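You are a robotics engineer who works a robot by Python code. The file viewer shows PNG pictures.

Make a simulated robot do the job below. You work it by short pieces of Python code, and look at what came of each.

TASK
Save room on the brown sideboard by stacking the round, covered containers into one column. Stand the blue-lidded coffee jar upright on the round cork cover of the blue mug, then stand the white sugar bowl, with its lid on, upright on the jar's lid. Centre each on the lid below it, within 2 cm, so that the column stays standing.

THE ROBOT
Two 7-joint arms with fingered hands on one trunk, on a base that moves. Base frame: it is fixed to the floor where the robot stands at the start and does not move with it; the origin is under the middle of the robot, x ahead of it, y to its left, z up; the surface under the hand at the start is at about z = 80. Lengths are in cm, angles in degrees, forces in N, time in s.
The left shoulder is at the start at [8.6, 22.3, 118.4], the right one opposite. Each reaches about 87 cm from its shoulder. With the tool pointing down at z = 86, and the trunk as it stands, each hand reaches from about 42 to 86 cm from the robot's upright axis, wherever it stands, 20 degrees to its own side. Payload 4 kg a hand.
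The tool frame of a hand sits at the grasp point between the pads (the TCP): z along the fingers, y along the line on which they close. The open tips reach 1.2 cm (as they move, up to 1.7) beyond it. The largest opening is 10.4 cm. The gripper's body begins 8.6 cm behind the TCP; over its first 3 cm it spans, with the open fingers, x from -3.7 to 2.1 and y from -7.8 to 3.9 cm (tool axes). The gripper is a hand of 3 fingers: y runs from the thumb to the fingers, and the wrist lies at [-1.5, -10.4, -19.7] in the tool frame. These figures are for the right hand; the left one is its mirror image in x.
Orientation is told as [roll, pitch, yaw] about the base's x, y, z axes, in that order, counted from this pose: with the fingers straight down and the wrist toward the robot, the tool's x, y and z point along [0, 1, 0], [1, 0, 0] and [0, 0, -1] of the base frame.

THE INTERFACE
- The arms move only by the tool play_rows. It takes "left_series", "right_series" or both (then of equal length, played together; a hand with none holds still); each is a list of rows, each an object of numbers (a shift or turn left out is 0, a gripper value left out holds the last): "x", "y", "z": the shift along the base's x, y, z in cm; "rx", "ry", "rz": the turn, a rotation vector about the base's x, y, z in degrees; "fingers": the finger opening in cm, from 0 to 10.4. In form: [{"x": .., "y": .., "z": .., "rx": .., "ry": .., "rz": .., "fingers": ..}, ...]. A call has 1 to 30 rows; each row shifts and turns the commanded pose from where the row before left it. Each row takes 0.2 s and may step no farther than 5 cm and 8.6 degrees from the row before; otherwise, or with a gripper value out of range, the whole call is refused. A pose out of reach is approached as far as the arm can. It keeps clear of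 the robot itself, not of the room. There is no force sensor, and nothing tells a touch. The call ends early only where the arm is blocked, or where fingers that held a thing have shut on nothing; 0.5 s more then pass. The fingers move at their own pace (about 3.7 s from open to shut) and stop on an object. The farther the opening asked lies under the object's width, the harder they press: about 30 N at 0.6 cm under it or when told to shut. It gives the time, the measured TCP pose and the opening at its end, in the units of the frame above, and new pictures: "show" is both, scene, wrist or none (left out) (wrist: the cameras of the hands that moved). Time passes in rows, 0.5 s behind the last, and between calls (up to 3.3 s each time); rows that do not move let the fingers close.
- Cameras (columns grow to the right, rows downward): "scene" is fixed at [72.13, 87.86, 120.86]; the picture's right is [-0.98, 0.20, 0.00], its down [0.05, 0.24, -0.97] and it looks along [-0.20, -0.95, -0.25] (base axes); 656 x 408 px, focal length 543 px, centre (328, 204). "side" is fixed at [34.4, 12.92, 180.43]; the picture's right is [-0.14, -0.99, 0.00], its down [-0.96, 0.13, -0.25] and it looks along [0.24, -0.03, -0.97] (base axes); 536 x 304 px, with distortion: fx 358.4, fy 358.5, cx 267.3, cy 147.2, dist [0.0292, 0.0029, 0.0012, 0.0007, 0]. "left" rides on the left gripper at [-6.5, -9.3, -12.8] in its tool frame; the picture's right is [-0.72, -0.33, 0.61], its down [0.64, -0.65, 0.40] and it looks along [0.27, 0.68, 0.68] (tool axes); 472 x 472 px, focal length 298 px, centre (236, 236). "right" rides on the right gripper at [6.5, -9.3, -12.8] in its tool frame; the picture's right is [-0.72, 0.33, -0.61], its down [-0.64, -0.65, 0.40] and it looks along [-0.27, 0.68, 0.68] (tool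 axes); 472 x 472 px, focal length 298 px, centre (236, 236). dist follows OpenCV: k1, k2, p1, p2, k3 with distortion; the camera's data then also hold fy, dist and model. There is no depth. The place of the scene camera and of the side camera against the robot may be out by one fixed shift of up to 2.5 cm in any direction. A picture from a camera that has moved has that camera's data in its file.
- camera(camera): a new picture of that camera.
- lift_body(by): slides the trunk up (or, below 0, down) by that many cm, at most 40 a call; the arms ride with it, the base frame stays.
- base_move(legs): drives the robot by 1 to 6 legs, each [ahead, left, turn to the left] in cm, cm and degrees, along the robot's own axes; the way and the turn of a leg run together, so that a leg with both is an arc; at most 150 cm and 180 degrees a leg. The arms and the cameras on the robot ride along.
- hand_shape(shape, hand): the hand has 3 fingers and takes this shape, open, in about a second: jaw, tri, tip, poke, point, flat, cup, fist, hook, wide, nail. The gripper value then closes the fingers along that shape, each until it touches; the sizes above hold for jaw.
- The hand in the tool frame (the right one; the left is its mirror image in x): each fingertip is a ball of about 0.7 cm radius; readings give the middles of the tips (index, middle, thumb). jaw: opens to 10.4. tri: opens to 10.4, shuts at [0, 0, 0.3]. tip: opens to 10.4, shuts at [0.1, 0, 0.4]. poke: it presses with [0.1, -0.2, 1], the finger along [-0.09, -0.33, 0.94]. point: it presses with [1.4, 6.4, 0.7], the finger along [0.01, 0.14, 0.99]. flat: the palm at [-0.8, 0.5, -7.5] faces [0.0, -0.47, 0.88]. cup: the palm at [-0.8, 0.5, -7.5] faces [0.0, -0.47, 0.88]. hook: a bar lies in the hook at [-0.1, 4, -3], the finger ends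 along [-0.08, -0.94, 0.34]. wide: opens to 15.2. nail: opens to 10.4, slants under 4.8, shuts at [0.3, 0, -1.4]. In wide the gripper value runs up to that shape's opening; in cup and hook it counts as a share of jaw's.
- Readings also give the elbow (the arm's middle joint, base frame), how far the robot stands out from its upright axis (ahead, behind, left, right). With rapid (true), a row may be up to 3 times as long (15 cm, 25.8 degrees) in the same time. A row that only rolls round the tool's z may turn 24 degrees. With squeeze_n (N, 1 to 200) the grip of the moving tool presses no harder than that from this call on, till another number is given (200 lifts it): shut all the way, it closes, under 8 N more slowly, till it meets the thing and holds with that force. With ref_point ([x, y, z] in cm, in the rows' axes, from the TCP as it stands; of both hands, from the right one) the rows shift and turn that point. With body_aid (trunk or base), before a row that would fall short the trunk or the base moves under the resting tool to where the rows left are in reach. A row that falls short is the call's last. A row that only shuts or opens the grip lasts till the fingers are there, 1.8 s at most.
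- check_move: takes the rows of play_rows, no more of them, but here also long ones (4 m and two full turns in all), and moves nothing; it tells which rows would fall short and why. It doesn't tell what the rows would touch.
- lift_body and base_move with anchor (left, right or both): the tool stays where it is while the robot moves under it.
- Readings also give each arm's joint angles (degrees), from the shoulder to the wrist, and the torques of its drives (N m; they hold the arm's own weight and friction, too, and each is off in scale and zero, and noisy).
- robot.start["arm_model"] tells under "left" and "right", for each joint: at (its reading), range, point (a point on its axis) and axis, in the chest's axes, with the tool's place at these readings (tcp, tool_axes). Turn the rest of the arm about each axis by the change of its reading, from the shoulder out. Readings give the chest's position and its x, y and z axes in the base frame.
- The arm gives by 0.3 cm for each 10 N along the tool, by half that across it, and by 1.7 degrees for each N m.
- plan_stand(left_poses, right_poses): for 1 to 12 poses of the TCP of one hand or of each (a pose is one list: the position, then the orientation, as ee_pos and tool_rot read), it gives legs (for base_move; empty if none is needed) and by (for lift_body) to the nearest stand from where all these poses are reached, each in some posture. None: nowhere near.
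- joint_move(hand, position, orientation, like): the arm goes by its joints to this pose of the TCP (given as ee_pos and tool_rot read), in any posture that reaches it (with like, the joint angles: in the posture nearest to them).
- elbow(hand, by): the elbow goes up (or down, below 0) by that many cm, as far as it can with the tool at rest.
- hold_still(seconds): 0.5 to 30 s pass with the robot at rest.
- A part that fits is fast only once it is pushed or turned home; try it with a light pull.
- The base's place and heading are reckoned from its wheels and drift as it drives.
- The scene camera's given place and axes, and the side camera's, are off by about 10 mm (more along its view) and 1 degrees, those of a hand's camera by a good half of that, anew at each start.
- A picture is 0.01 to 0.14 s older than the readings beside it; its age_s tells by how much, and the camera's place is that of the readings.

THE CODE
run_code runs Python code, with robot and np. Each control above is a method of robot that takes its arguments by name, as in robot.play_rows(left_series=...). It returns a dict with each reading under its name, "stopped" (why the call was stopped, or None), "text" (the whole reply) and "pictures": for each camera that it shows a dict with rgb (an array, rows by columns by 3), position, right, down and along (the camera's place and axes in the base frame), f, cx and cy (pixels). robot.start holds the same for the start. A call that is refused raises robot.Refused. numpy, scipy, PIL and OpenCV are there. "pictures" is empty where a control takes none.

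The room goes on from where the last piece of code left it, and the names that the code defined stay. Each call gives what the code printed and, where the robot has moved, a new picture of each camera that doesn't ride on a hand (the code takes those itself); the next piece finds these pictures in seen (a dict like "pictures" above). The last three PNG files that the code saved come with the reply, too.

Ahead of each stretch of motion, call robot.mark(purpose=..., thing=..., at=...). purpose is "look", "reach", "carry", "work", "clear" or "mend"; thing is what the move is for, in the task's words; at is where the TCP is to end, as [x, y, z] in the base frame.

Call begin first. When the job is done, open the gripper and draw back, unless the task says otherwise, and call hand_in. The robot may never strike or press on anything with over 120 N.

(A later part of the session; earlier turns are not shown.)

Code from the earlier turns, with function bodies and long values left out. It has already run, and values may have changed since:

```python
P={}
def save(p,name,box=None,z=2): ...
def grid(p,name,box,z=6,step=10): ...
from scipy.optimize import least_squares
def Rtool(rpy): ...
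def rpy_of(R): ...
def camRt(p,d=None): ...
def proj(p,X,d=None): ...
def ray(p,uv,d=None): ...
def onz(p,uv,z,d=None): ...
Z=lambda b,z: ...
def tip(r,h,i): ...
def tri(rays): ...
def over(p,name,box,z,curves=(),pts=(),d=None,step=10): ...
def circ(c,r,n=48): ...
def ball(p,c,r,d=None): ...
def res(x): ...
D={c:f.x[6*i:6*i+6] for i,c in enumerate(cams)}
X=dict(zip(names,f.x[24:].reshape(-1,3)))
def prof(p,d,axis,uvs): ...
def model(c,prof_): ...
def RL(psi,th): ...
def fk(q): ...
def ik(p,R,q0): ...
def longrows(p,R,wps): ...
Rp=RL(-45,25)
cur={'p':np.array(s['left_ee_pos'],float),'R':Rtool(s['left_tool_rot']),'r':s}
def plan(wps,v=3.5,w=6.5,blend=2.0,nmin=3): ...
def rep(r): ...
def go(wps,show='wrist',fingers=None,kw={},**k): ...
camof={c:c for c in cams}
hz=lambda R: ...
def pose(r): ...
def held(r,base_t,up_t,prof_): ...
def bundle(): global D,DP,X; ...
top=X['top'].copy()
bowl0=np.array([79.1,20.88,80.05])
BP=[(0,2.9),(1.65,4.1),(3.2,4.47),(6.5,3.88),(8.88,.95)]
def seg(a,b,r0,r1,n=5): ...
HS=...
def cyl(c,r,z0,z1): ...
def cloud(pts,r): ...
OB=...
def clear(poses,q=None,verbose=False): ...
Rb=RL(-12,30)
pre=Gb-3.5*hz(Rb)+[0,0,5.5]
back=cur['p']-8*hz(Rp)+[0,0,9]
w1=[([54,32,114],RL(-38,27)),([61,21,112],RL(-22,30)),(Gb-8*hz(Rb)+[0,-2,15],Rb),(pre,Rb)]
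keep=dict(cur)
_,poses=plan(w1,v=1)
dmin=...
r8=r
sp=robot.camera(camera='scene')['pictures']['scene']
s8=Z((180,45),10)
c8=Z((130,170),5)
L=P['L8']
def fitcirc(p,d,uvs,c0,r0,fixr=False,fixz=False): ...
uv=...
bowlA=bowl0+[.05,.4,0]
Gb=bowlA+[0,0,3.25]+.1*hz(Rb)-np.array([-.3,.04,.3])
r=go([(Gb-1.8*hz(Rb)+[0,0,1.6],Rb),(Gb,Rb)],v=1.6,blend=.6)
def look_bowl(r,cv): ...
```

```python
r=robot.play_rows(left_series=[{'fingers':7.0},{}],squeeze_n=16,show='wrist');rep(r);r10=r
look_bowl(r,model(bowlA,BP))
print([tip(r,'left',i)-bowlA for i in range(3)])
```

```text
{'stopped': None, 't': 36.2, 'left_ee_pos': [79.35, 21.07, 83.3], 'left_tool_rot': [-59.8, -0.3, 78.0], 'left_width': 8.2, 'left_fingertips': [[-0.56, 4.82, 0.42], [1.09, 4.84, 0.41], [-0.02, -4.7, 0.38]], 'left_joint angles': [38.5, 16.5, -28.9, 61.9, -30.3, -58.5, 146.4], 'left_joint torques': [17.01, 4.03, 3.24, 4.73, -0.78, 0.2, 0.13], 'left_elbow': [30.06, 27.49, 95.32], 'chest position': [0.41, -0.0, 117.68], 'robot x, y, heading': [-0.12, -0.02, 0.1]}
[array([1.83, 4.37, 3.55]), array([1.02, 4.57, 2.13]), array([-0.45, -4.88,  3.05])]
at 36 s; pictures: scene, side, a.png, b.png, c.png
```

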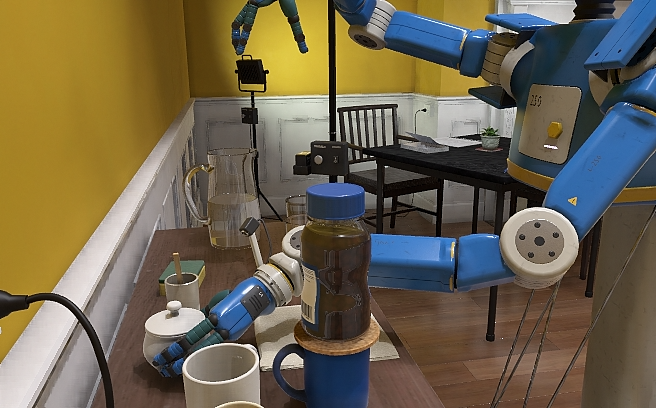

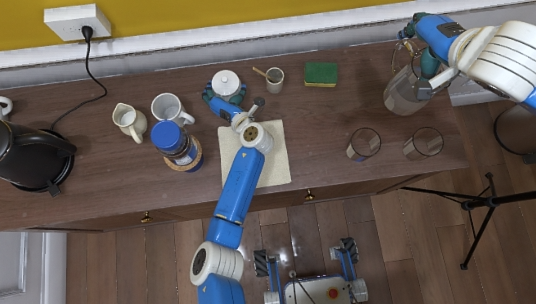

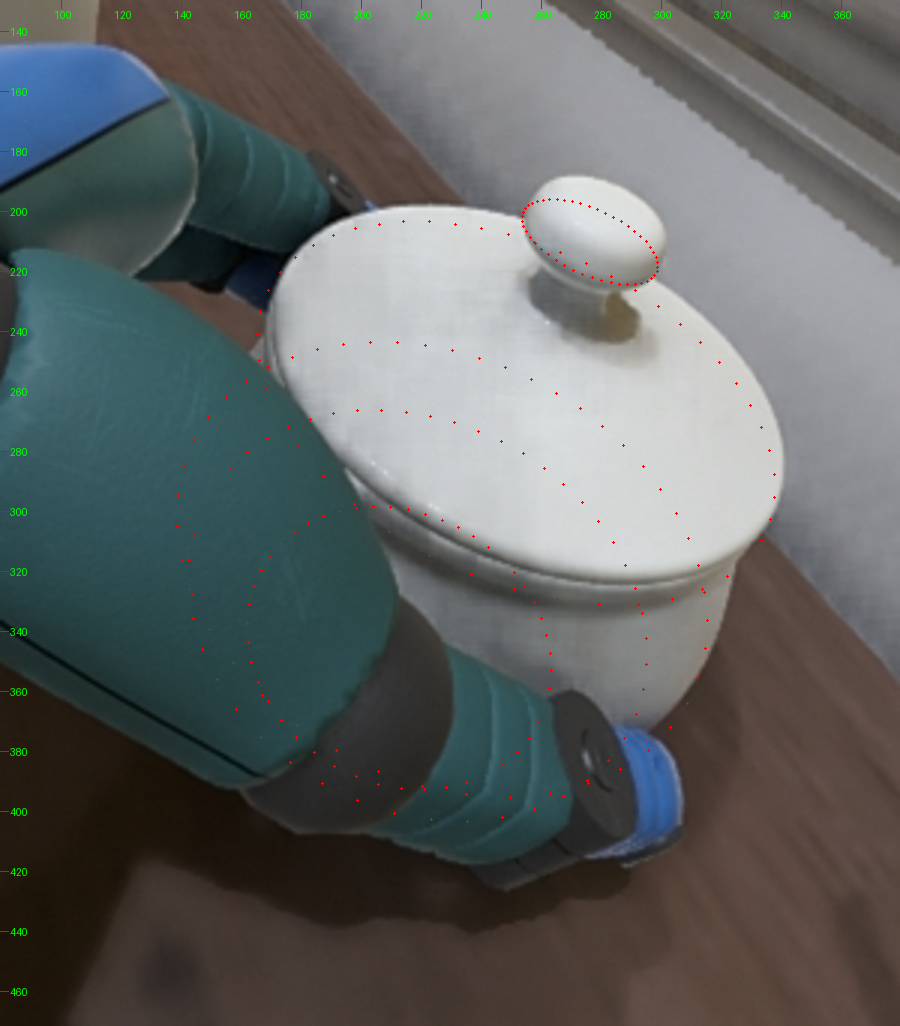

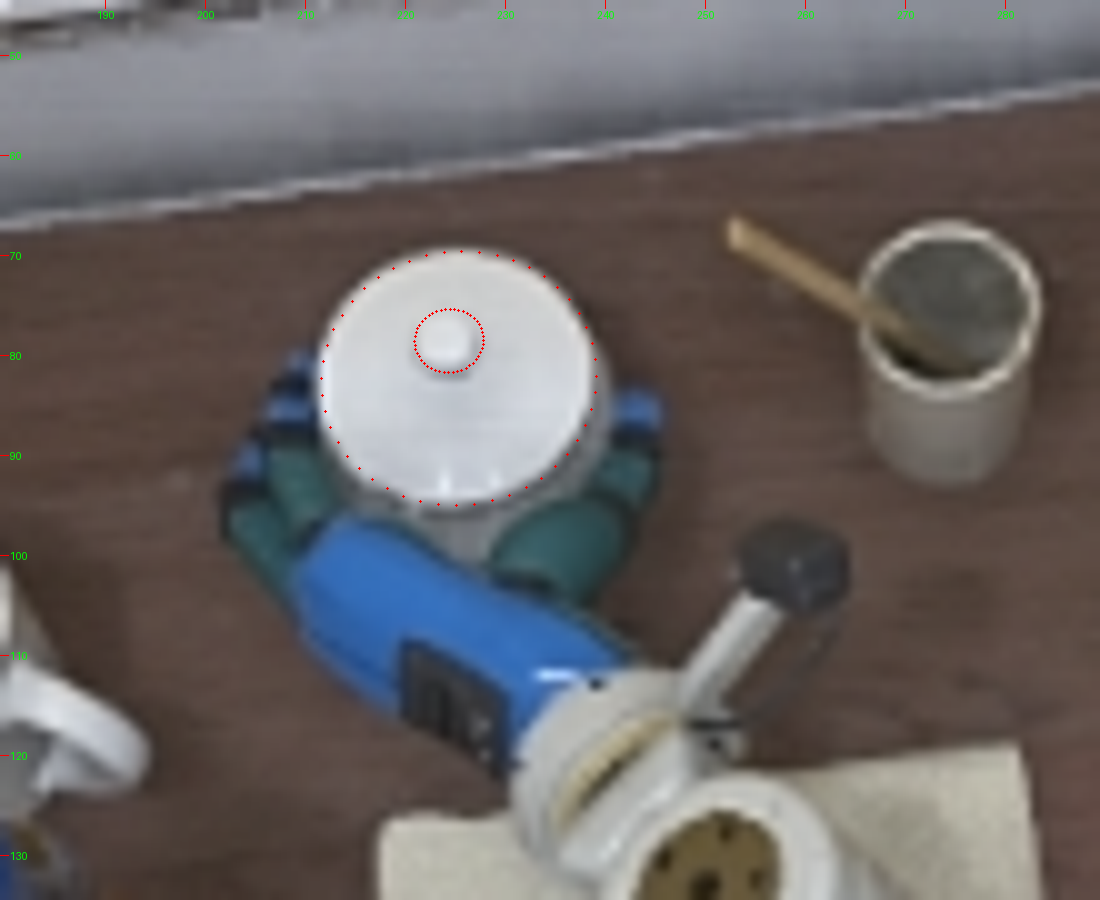

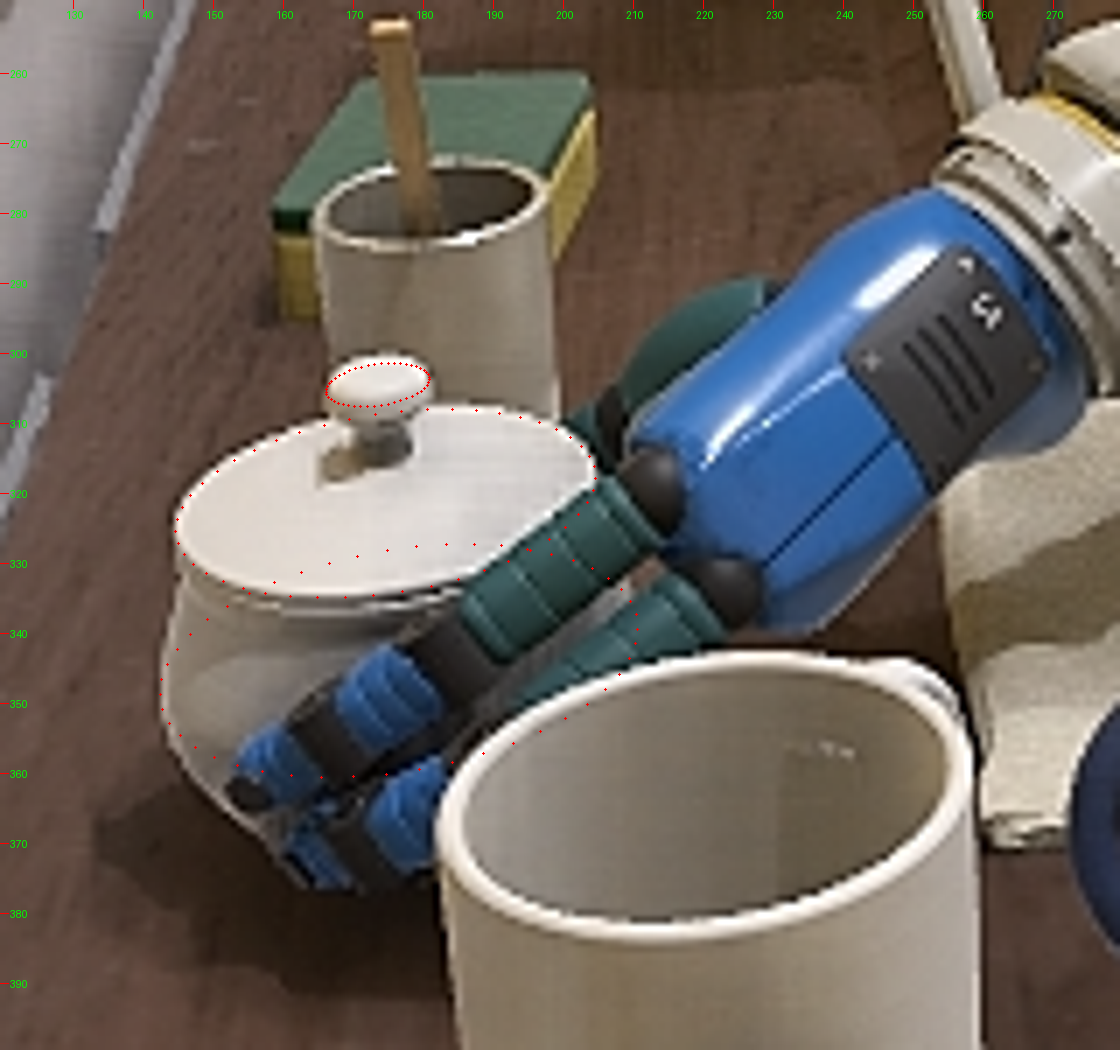

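```python
pg,Rg=pose(r10);bowlA=bowlA+[0,.08,0];bowl_t=Rg.T@(bowlA-pg);upb_t=Rg.T@np.array([0,0,1.])
Rq=RL(-38,30)
Pb=top+[.1,.1,0]-Rq@bowl_t-np.array([-.1,0,.33]);print(Pb)
robot.mark(purpose='carry',thing='white sugar bowl',at=[float(a) for a in Pb])
r=go([(Gb+[-.5,0,5],Rb)],v=2.);r11=r
cv=held(r,bowl_t,upb_t,BP)
over(r['pictures']['left'],'a.png',(80,130,380,472),3,cv,d=D['left'],step=20)
sp=robot.camera(camera='scene')['pictures']['scene']
over(sp,'c.png',(120,230,280,380),7,cv,d=D['scene'])
w2=[([76.5,21.5,104],RL(-15,30)),([71,25,114],RL(-24,30)),(Pb+[1,-1,5],Rq),(Pb+[0,0,2.2],Rq)]
_,poses=plan(w2,v=1);clear(poses)
print(min(OB['cap'](np.vstack([circ(p+R@bowl_t+[0,0,h],rr) for h,rr in BP])).min() for p,R in poses))
print(robot.check_move(left_series=plan(w2,v=2.8)[0])['text'])
```

```text
[ 59.98  33.52 109.48]
{'stopped': None, 't': 37.9, 'left_ee_pos': [78.92, 21.2, 88.27], 'left_tool_rot': [-59.8, -0.2, 78.1], 'left_width': 8.17, 'left_fingertips': [[-0.56, 4.82, 0.42], [1.09, 4.84, 0.41], [0.09, -4.81, 0.32]], 'left_joint angles': [38.0, 18.2, -26.3, 71.7, -26.5, -64.6, 138.9], 'left_joint torques': [18.87, 3.28, 3.83, 6.06, -1.31, 0.68, 0.18], 'left_elbow': [30.1, 28.44, 95.54], 'chest position': [0.36, -0.03, 117.63], 'robot x, y, heading': [-0.12, -0.02, 0.1]}
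aim [79.05 21.22 88.  ] [-60.   0.  78.] 5 rows
base [78.72 21.48 85.02] up [ 0.02  0.1  57.3 ]
{'jar': (6.72, 'palm', 12), 'cap': (4.09, 'middle', 45), 'mug': (7.42, 'palm', 0), 'bh': (7.2, 'palm', 0), 'wmug': (4.53, 'middle', 0), 'wh': (5.32, 'middle', 0), 'cup': (5.26, 'thumb', 0), 'stick': (2.27, 'thumb', 5), 'table': (6.41, 'middle', 0), 'bowl': (1.47, 'thumb', 0)} [ 17.  43.  14. 125.  32. -78.  91.] elbow [19. 44. 97.] 1.6507908849169473e-05
1.8319929236263448
every row is in reach
left fingertips at the last pose, as now bent (base frame): [[63.3, 36.9, 112.3], [62.6, 37.4, 110.9], [57.1, 29.7, 111.8]]
at 38 s; pictures: scene, side, a.png, c.png
```

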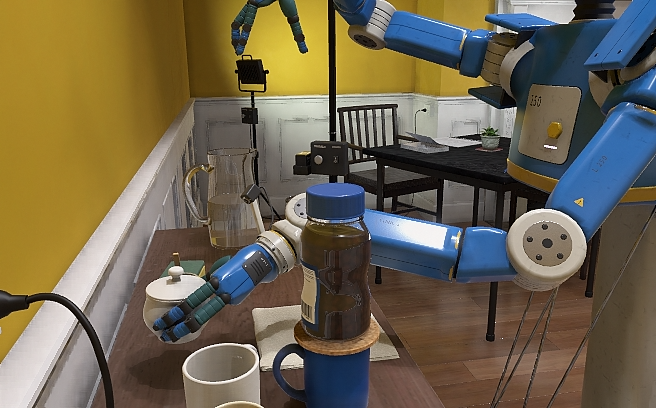

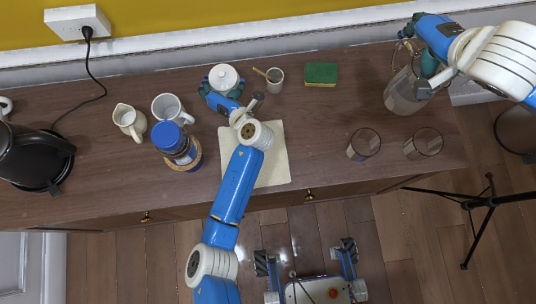

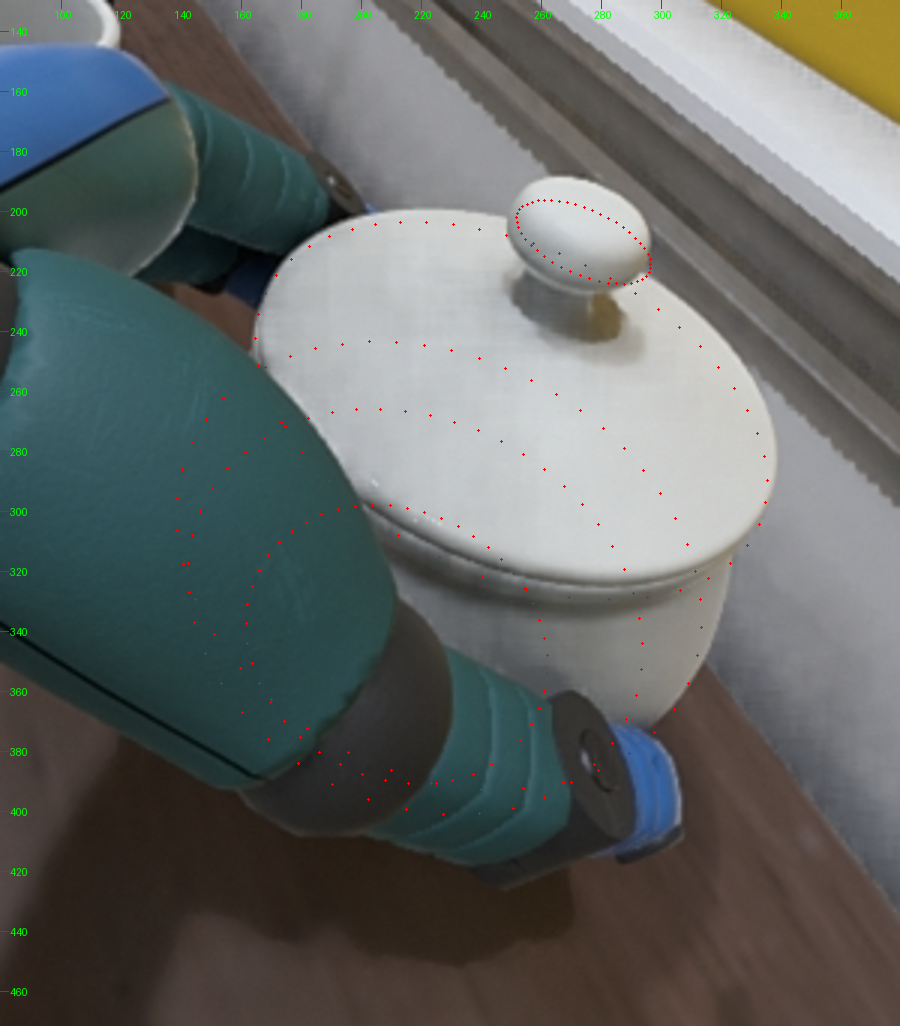

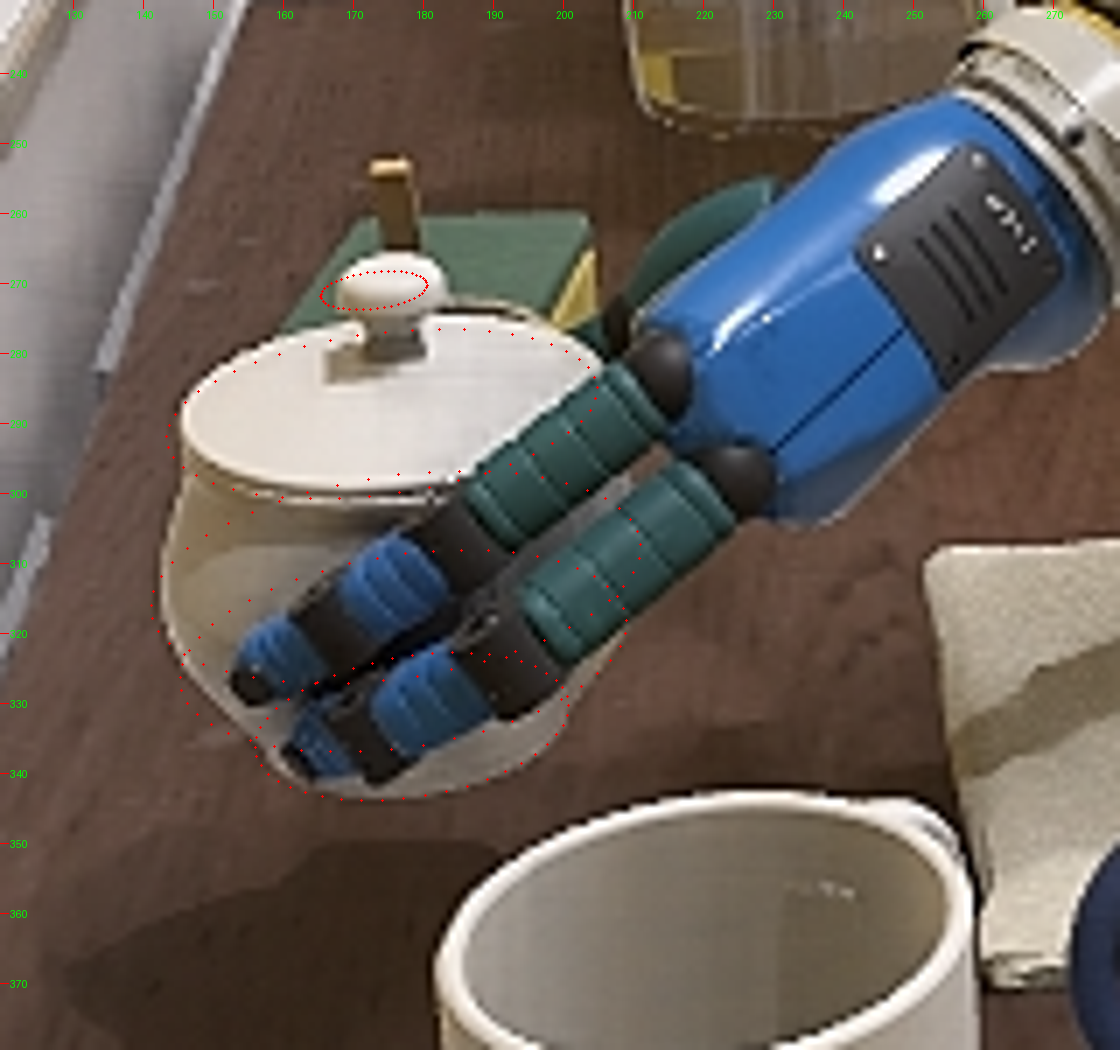

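```python
r=go(w2,v=2.8);r12=r
def look_top(r,cv):
    over(r['pictures']['left'],'a.png',(60,130,380,472),3,cv,d=D['left'],step=20)
    sp=robot.camera(camera='side')['pictures']['side']
    over(sp,'b.png',(110,85,220,185),10,cv,d=D['side'])
    sp=robot.camera(camera='scene')['pictures']['scene']
    over(sp,'c.png',(270,75,410,230),8,cv,d=D['scene'])
look_top(r,held(r,bowl_t,upb_t,BP)+[circ(top,3.15)])
```

```text
{'stopped': None, 't': 42.4, 'left_ee_pos': [59.9, 33.58, 111.94], 'left_tool_rot': [-59.9, -0.2, 52.4], 'left_width': 8.12, 'left_fingertips': [[-0.56, 4.82, 0.42], [1.09, 4.84, 0.41], [-0.06, -4.63, 0.33]], 'left_joint angles': [17.2, 44.2, 14.3, 126.2, 32.5, -78.5, 92.2], 'left_joint torques': [12.06, 8.67, 4.79, 3.55, -0.57, 1.35, 0.17], 'left_elbow': [18.69, 44.75, 97.42], 'chest position': [0.34, 0.1, 117.61], 'robot x, y, heading': [-0.12, -0.02, 0.1]}
aim [ 59.98  33.52 111.68] [-60.  -0.  52.] 18 rows
base [ 59.85  33.92 108.69] up [-0.02  0.14 57.3 ]
at 42 s; pictures: scene, side, a.png, b.png, c.png
```

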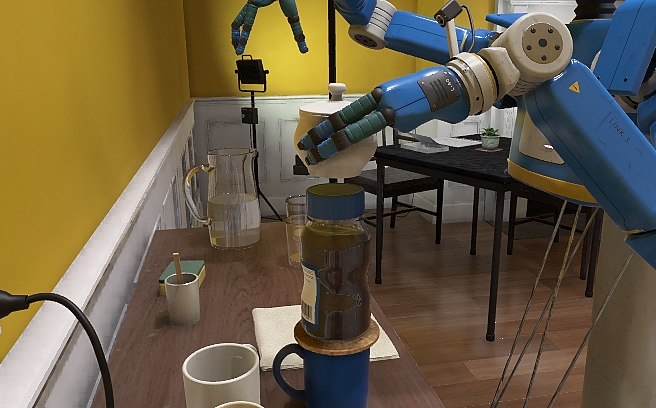

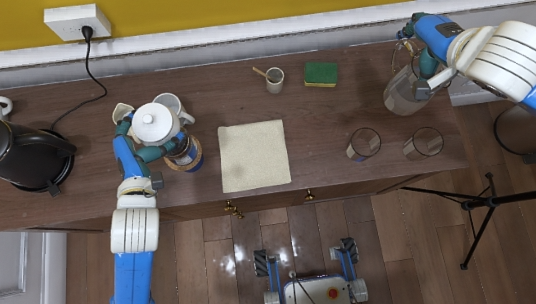

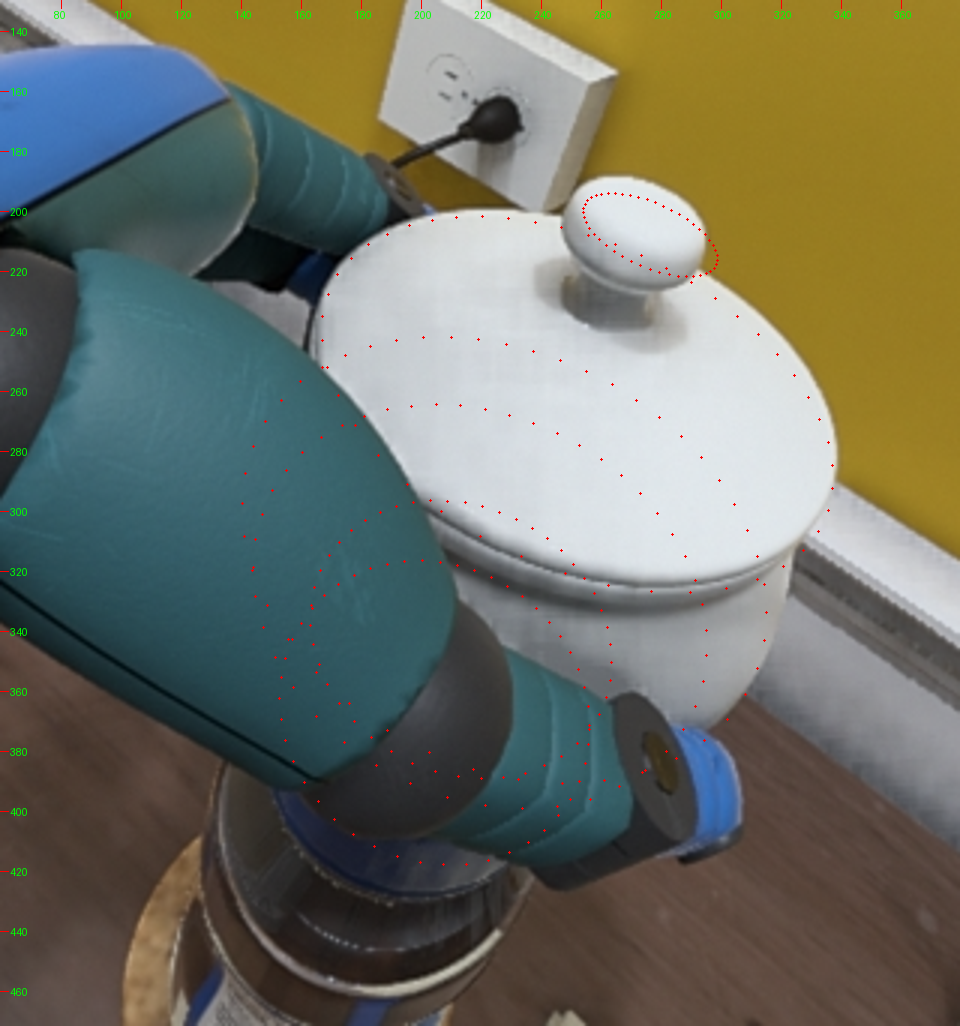

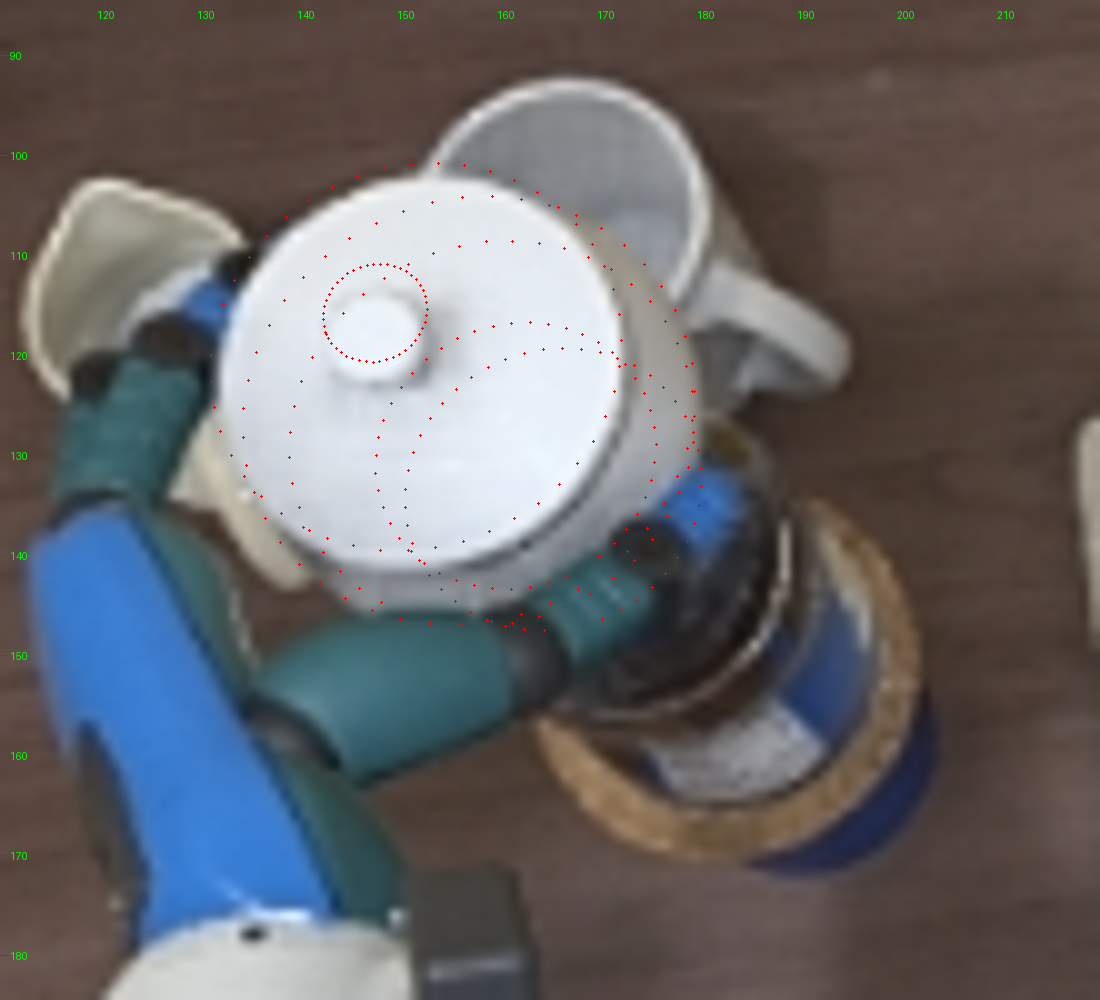

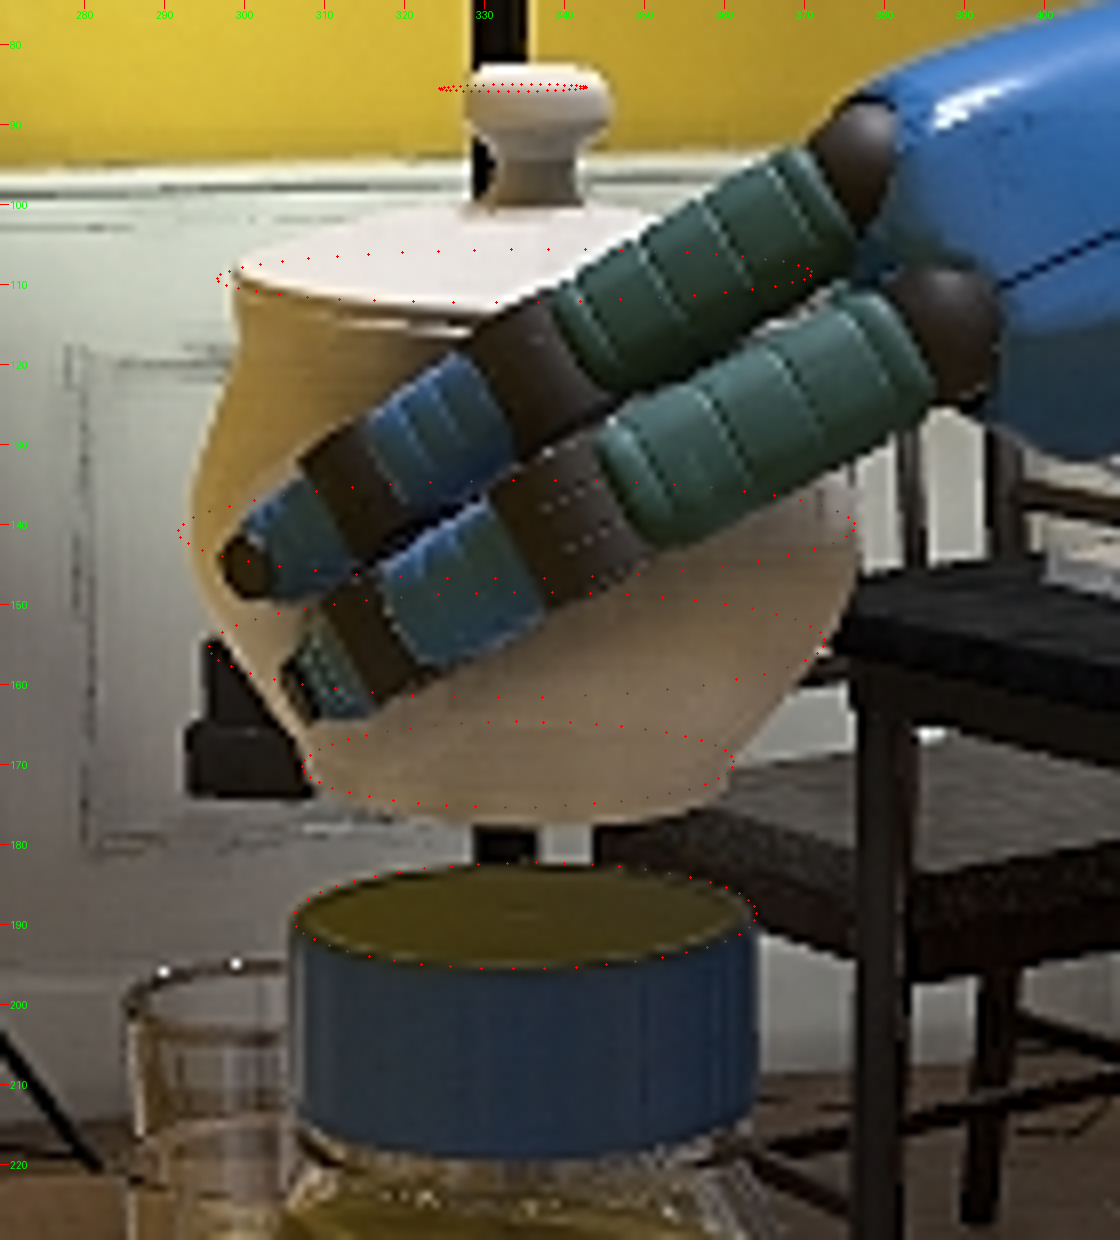

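```python
Rq2=RL(-38,32.6)
Pb2=cur['p']+Rq@bowl_t-Rq2@bowl_t+[-.08,-.05,-1.97]
r=go([(Pb2+[0,0,.9],Rq2),(Pb2,Rq2)],v=.6,blend=.2);r13=r
look_top(r,[circ(top,3.15)]+model(top,BP[2:]))
```

```text
{'stopped': None, 't': 43.9, 'left_ee_pos': [59.87, 33.38, 110.18], 'left_tool_rot': [-57.5, -0.3, 52.2], 'left_width': 8.1, 'left_fingertips': [[-0.56, 4.82, 0.42], [1.09, 4.84, 0.41], [-0.06, -4.63, 0.33]], 'left_joint angles': [16.1, 44.0, 12.8, 125.9, 31.5, -78.4, 91.4], 'left_joint torques': [10.41, 8.75, 4.55, 2.95, -0.45, 1.15, 0.09], 'left_elbow': [18.0, 44.6, 96.92], 'chest position': [0.32, 0.08, 117.61], 'robot x, y, heading': [-0.12, -0.02, 0.1]}
aim [ 60.02  33.37 109.7 ] [-57.4   0.   52. ] 6 rows
at 44 s; pictures: scene, side, a.png, b.png, c.png
```

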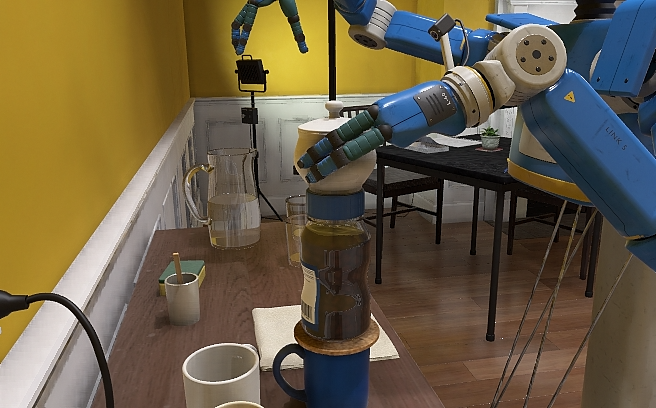

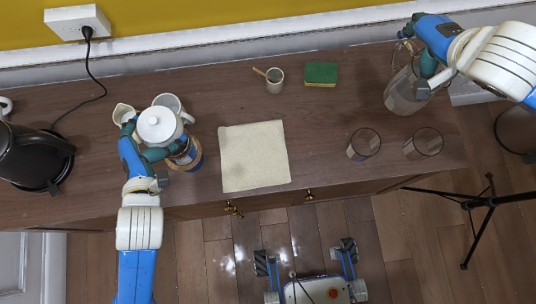

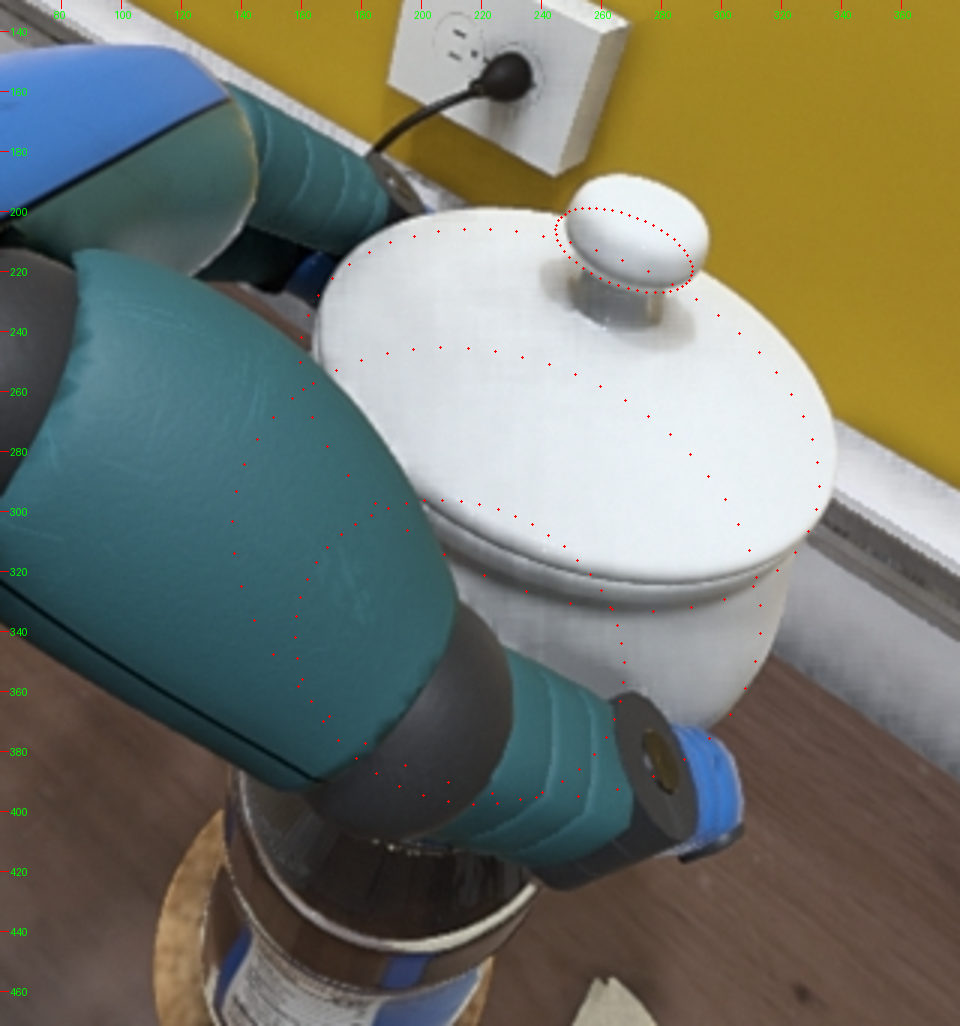

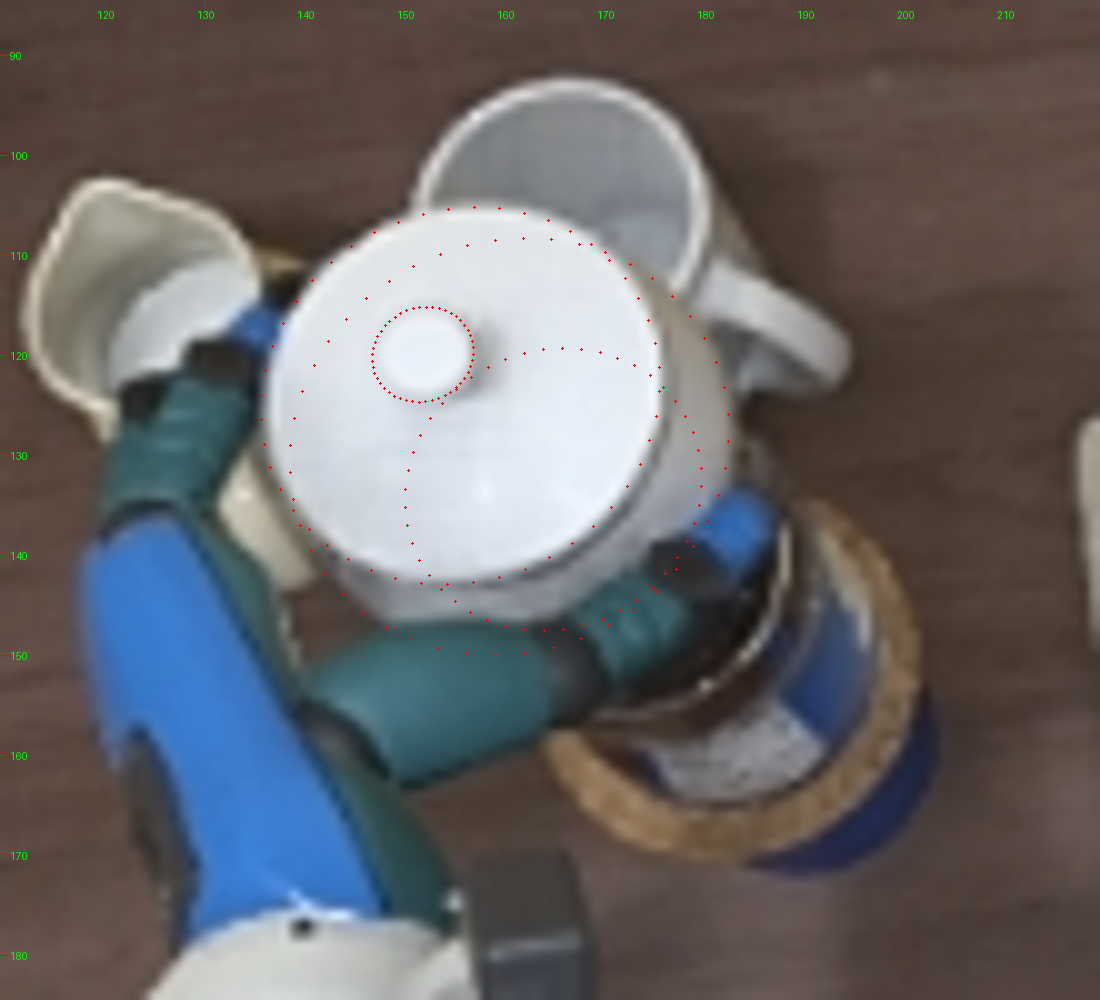

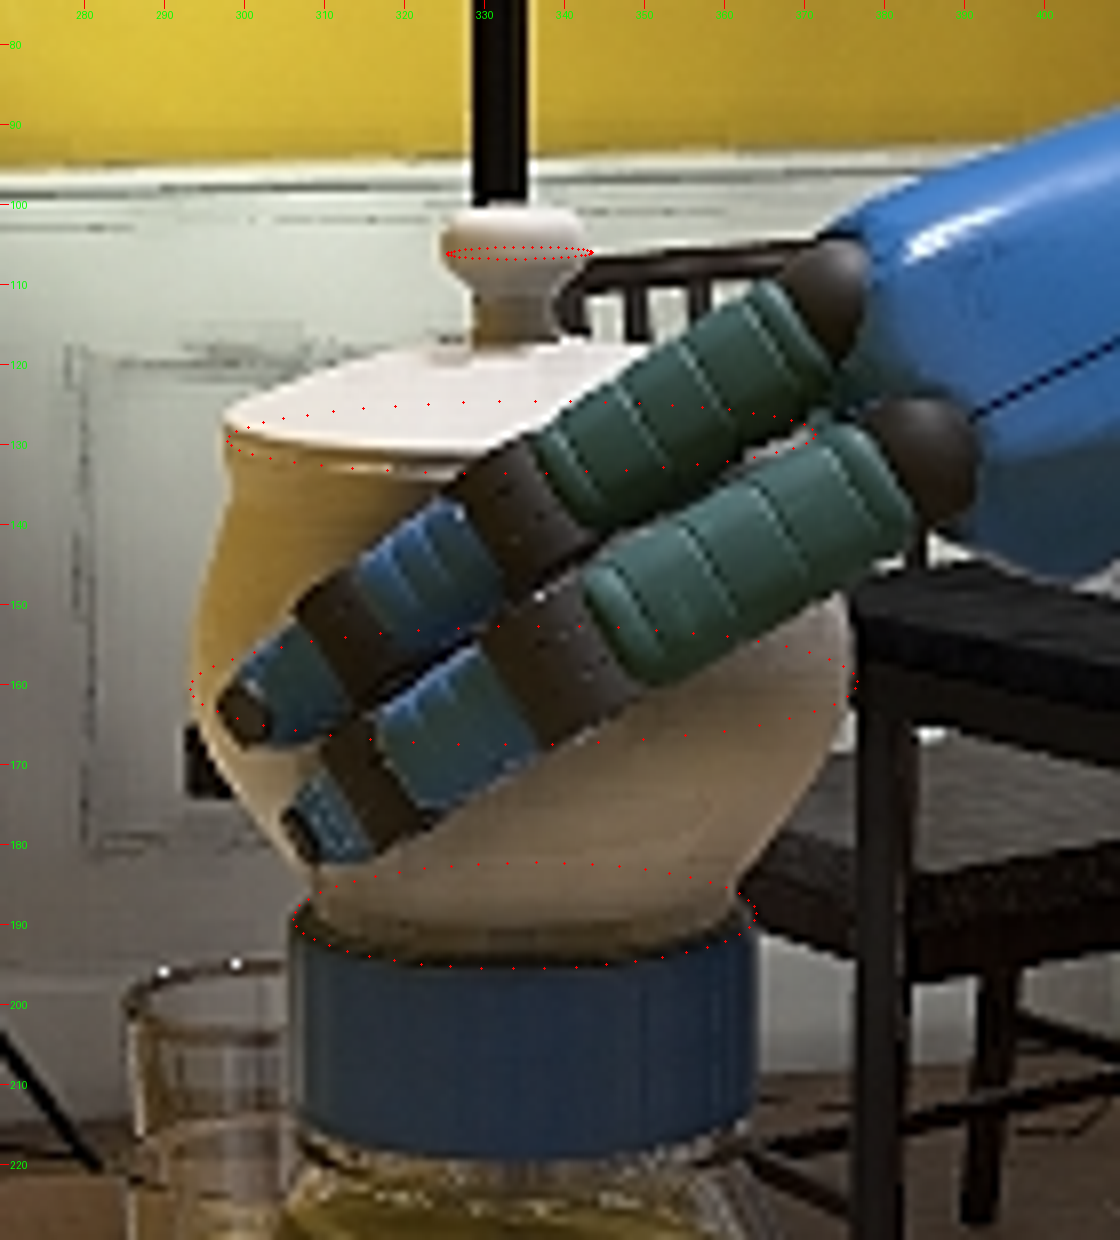

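```python
r=robot.play_rows(left_series=[{'z':-.15}]);cur['p']=cur['p']+[0,0,-.15];rep(r)
back=cur['p']-14*hz(Rq2)+[0,0,6]
robot.mark(purpose='clear',thing='white sugar bowl',at=[float(a) for a in back])
r=robot.play_rows(left_series=[{'fingers':10.4}],show='wrist');rep(r);r14=r
look_top(r,[circ(top,3.15)]+model(top,BP[2:]))
bowl_old=bowl0.copy();bowl0=top+[.05,0,.1]
_,poses=plan([(back,Rq2)],v=.5);clear(poses);clear(poses[3:]);clear(poses[8:])
print(robot.check_move(left_series=plan([(back,Rq2)],v=2.5)[0])['text'])
```

```text
{'stopped': None, 't': 44.6, 'left_ee_pos': [59.65, 33.3, 109.99], 'left_tool_rot': [-57.4, -0.5, 52.2], 'left_width': 8.1, 'left_fingertips': [[-0.56, 4.82, 0.42], [1.09, 4.84, 0.41], [-0.06, -4.63, 0.33]], 'left_joint angles': [15.9, 44.0, 12.8, 126.1, 31.3, -78.2, 91.3], 'left_joint torques': [8.59, 8.7, 3.83, 2.76, 0.04, 0.59, 0.03], 'left_elbow': [17.89, 44.52, 97.17], 'chest position': [0.29, 0.06, 117.61], 'robot x, y, heading': [-0.12, -0.02, 0.1]}
{'stopped': None, 't': 45.8, 'left_ee_pos': [59.79, 33.34, 109.87], 'left_tool_rot': [-57.4, -0.2, 52.2], 'left_width': 10.19, 'left_fingertips': [[-0.64, 5.86, 0.35], [1.07, 5.95, 0.4], [0.04, -5.97, 0.21]], 'left_joint angles': [15.8, 43.9, 12.7, 126.0, 31.4, -78.2, 91.3], 'left_joint torques': [10.3, 8.4, 4.26, 2.61, -0.32, 0.83, 0.03], 'left_elbow': [17.89, 44.52, 97.17], 'chest position': [0.17, 0.08, 117.58], 'robot x, y, heading': [-0.12, -0.02, 0.1]}
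{'jar': (6.05, 'middle', 0), 'cap': (2.51, 'middle', 0), 'mug': (18.02, 'middle', 0), 'bh': (20.76, 'middle', 0), 'wmug': (19.21, 'middle', 0), 'wh': (21.82, 'middle', 0), 'cup': (35.71, 'thumb', 0), 'stick': (30.95, 'thumb', 0), 'table': (27.71, 'middle', 0), 'bowl': (-0.05, 'index', 0)} [  3.  49.  41. 132.  55. -85.  82.] elbow [11. 48. 98.] 9.583211713959372e-06
{'jar': (6.57, 'middle', 0), 'cap': (2.93, 'middle', 0), 'mug': (18.54, 'middle', 0), 'bh': (21.56, 'middle', 0), 'wmug': (20.01, 'middle', 0), 'wh': (22.79, 'middle', 0), 'cup': (36.97, 'thumb', 0), 'stick': (32.25, 'thumb', 0), 'table': (28.22, 'middle', 0), 'bowl': (0.35, 'index', 0)} [  3.  49.  41. 132.  55. -85.  82.] elbow [11. 48. 98.] 9.577865270671282e-06
{'jar': (7.74, 'middle', 0), 'cap': (4.18, 'middle', 0), 'mug': (19.55, 'middle', 0), 'bh': (23.17, 'middle', 0), 'wmug': (21.62, 'middle', 0), 'wh': (24.7, 'middle', 0), 'cup': (39.35, 'thumb', 0), 'stick': (34.69, 'thumb', 0), 'table': (29.19, 'middle', 0), 'bowl': (1.29, 'index', 0)} [  3.  49.  41. 132.  55. -85.  82.] elbow [11. 48. 98.] 9.545340326155838e-06
every row is in reach
left fingertips at the last pose, as now bent (base frame): [[52.9, 46.3, 116.2], [52.2, 46.8, 114.8], [45.3, 37.1, 115.8]]
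at 46 s; pictures: scene, side, a.png, b.png, c.png
```

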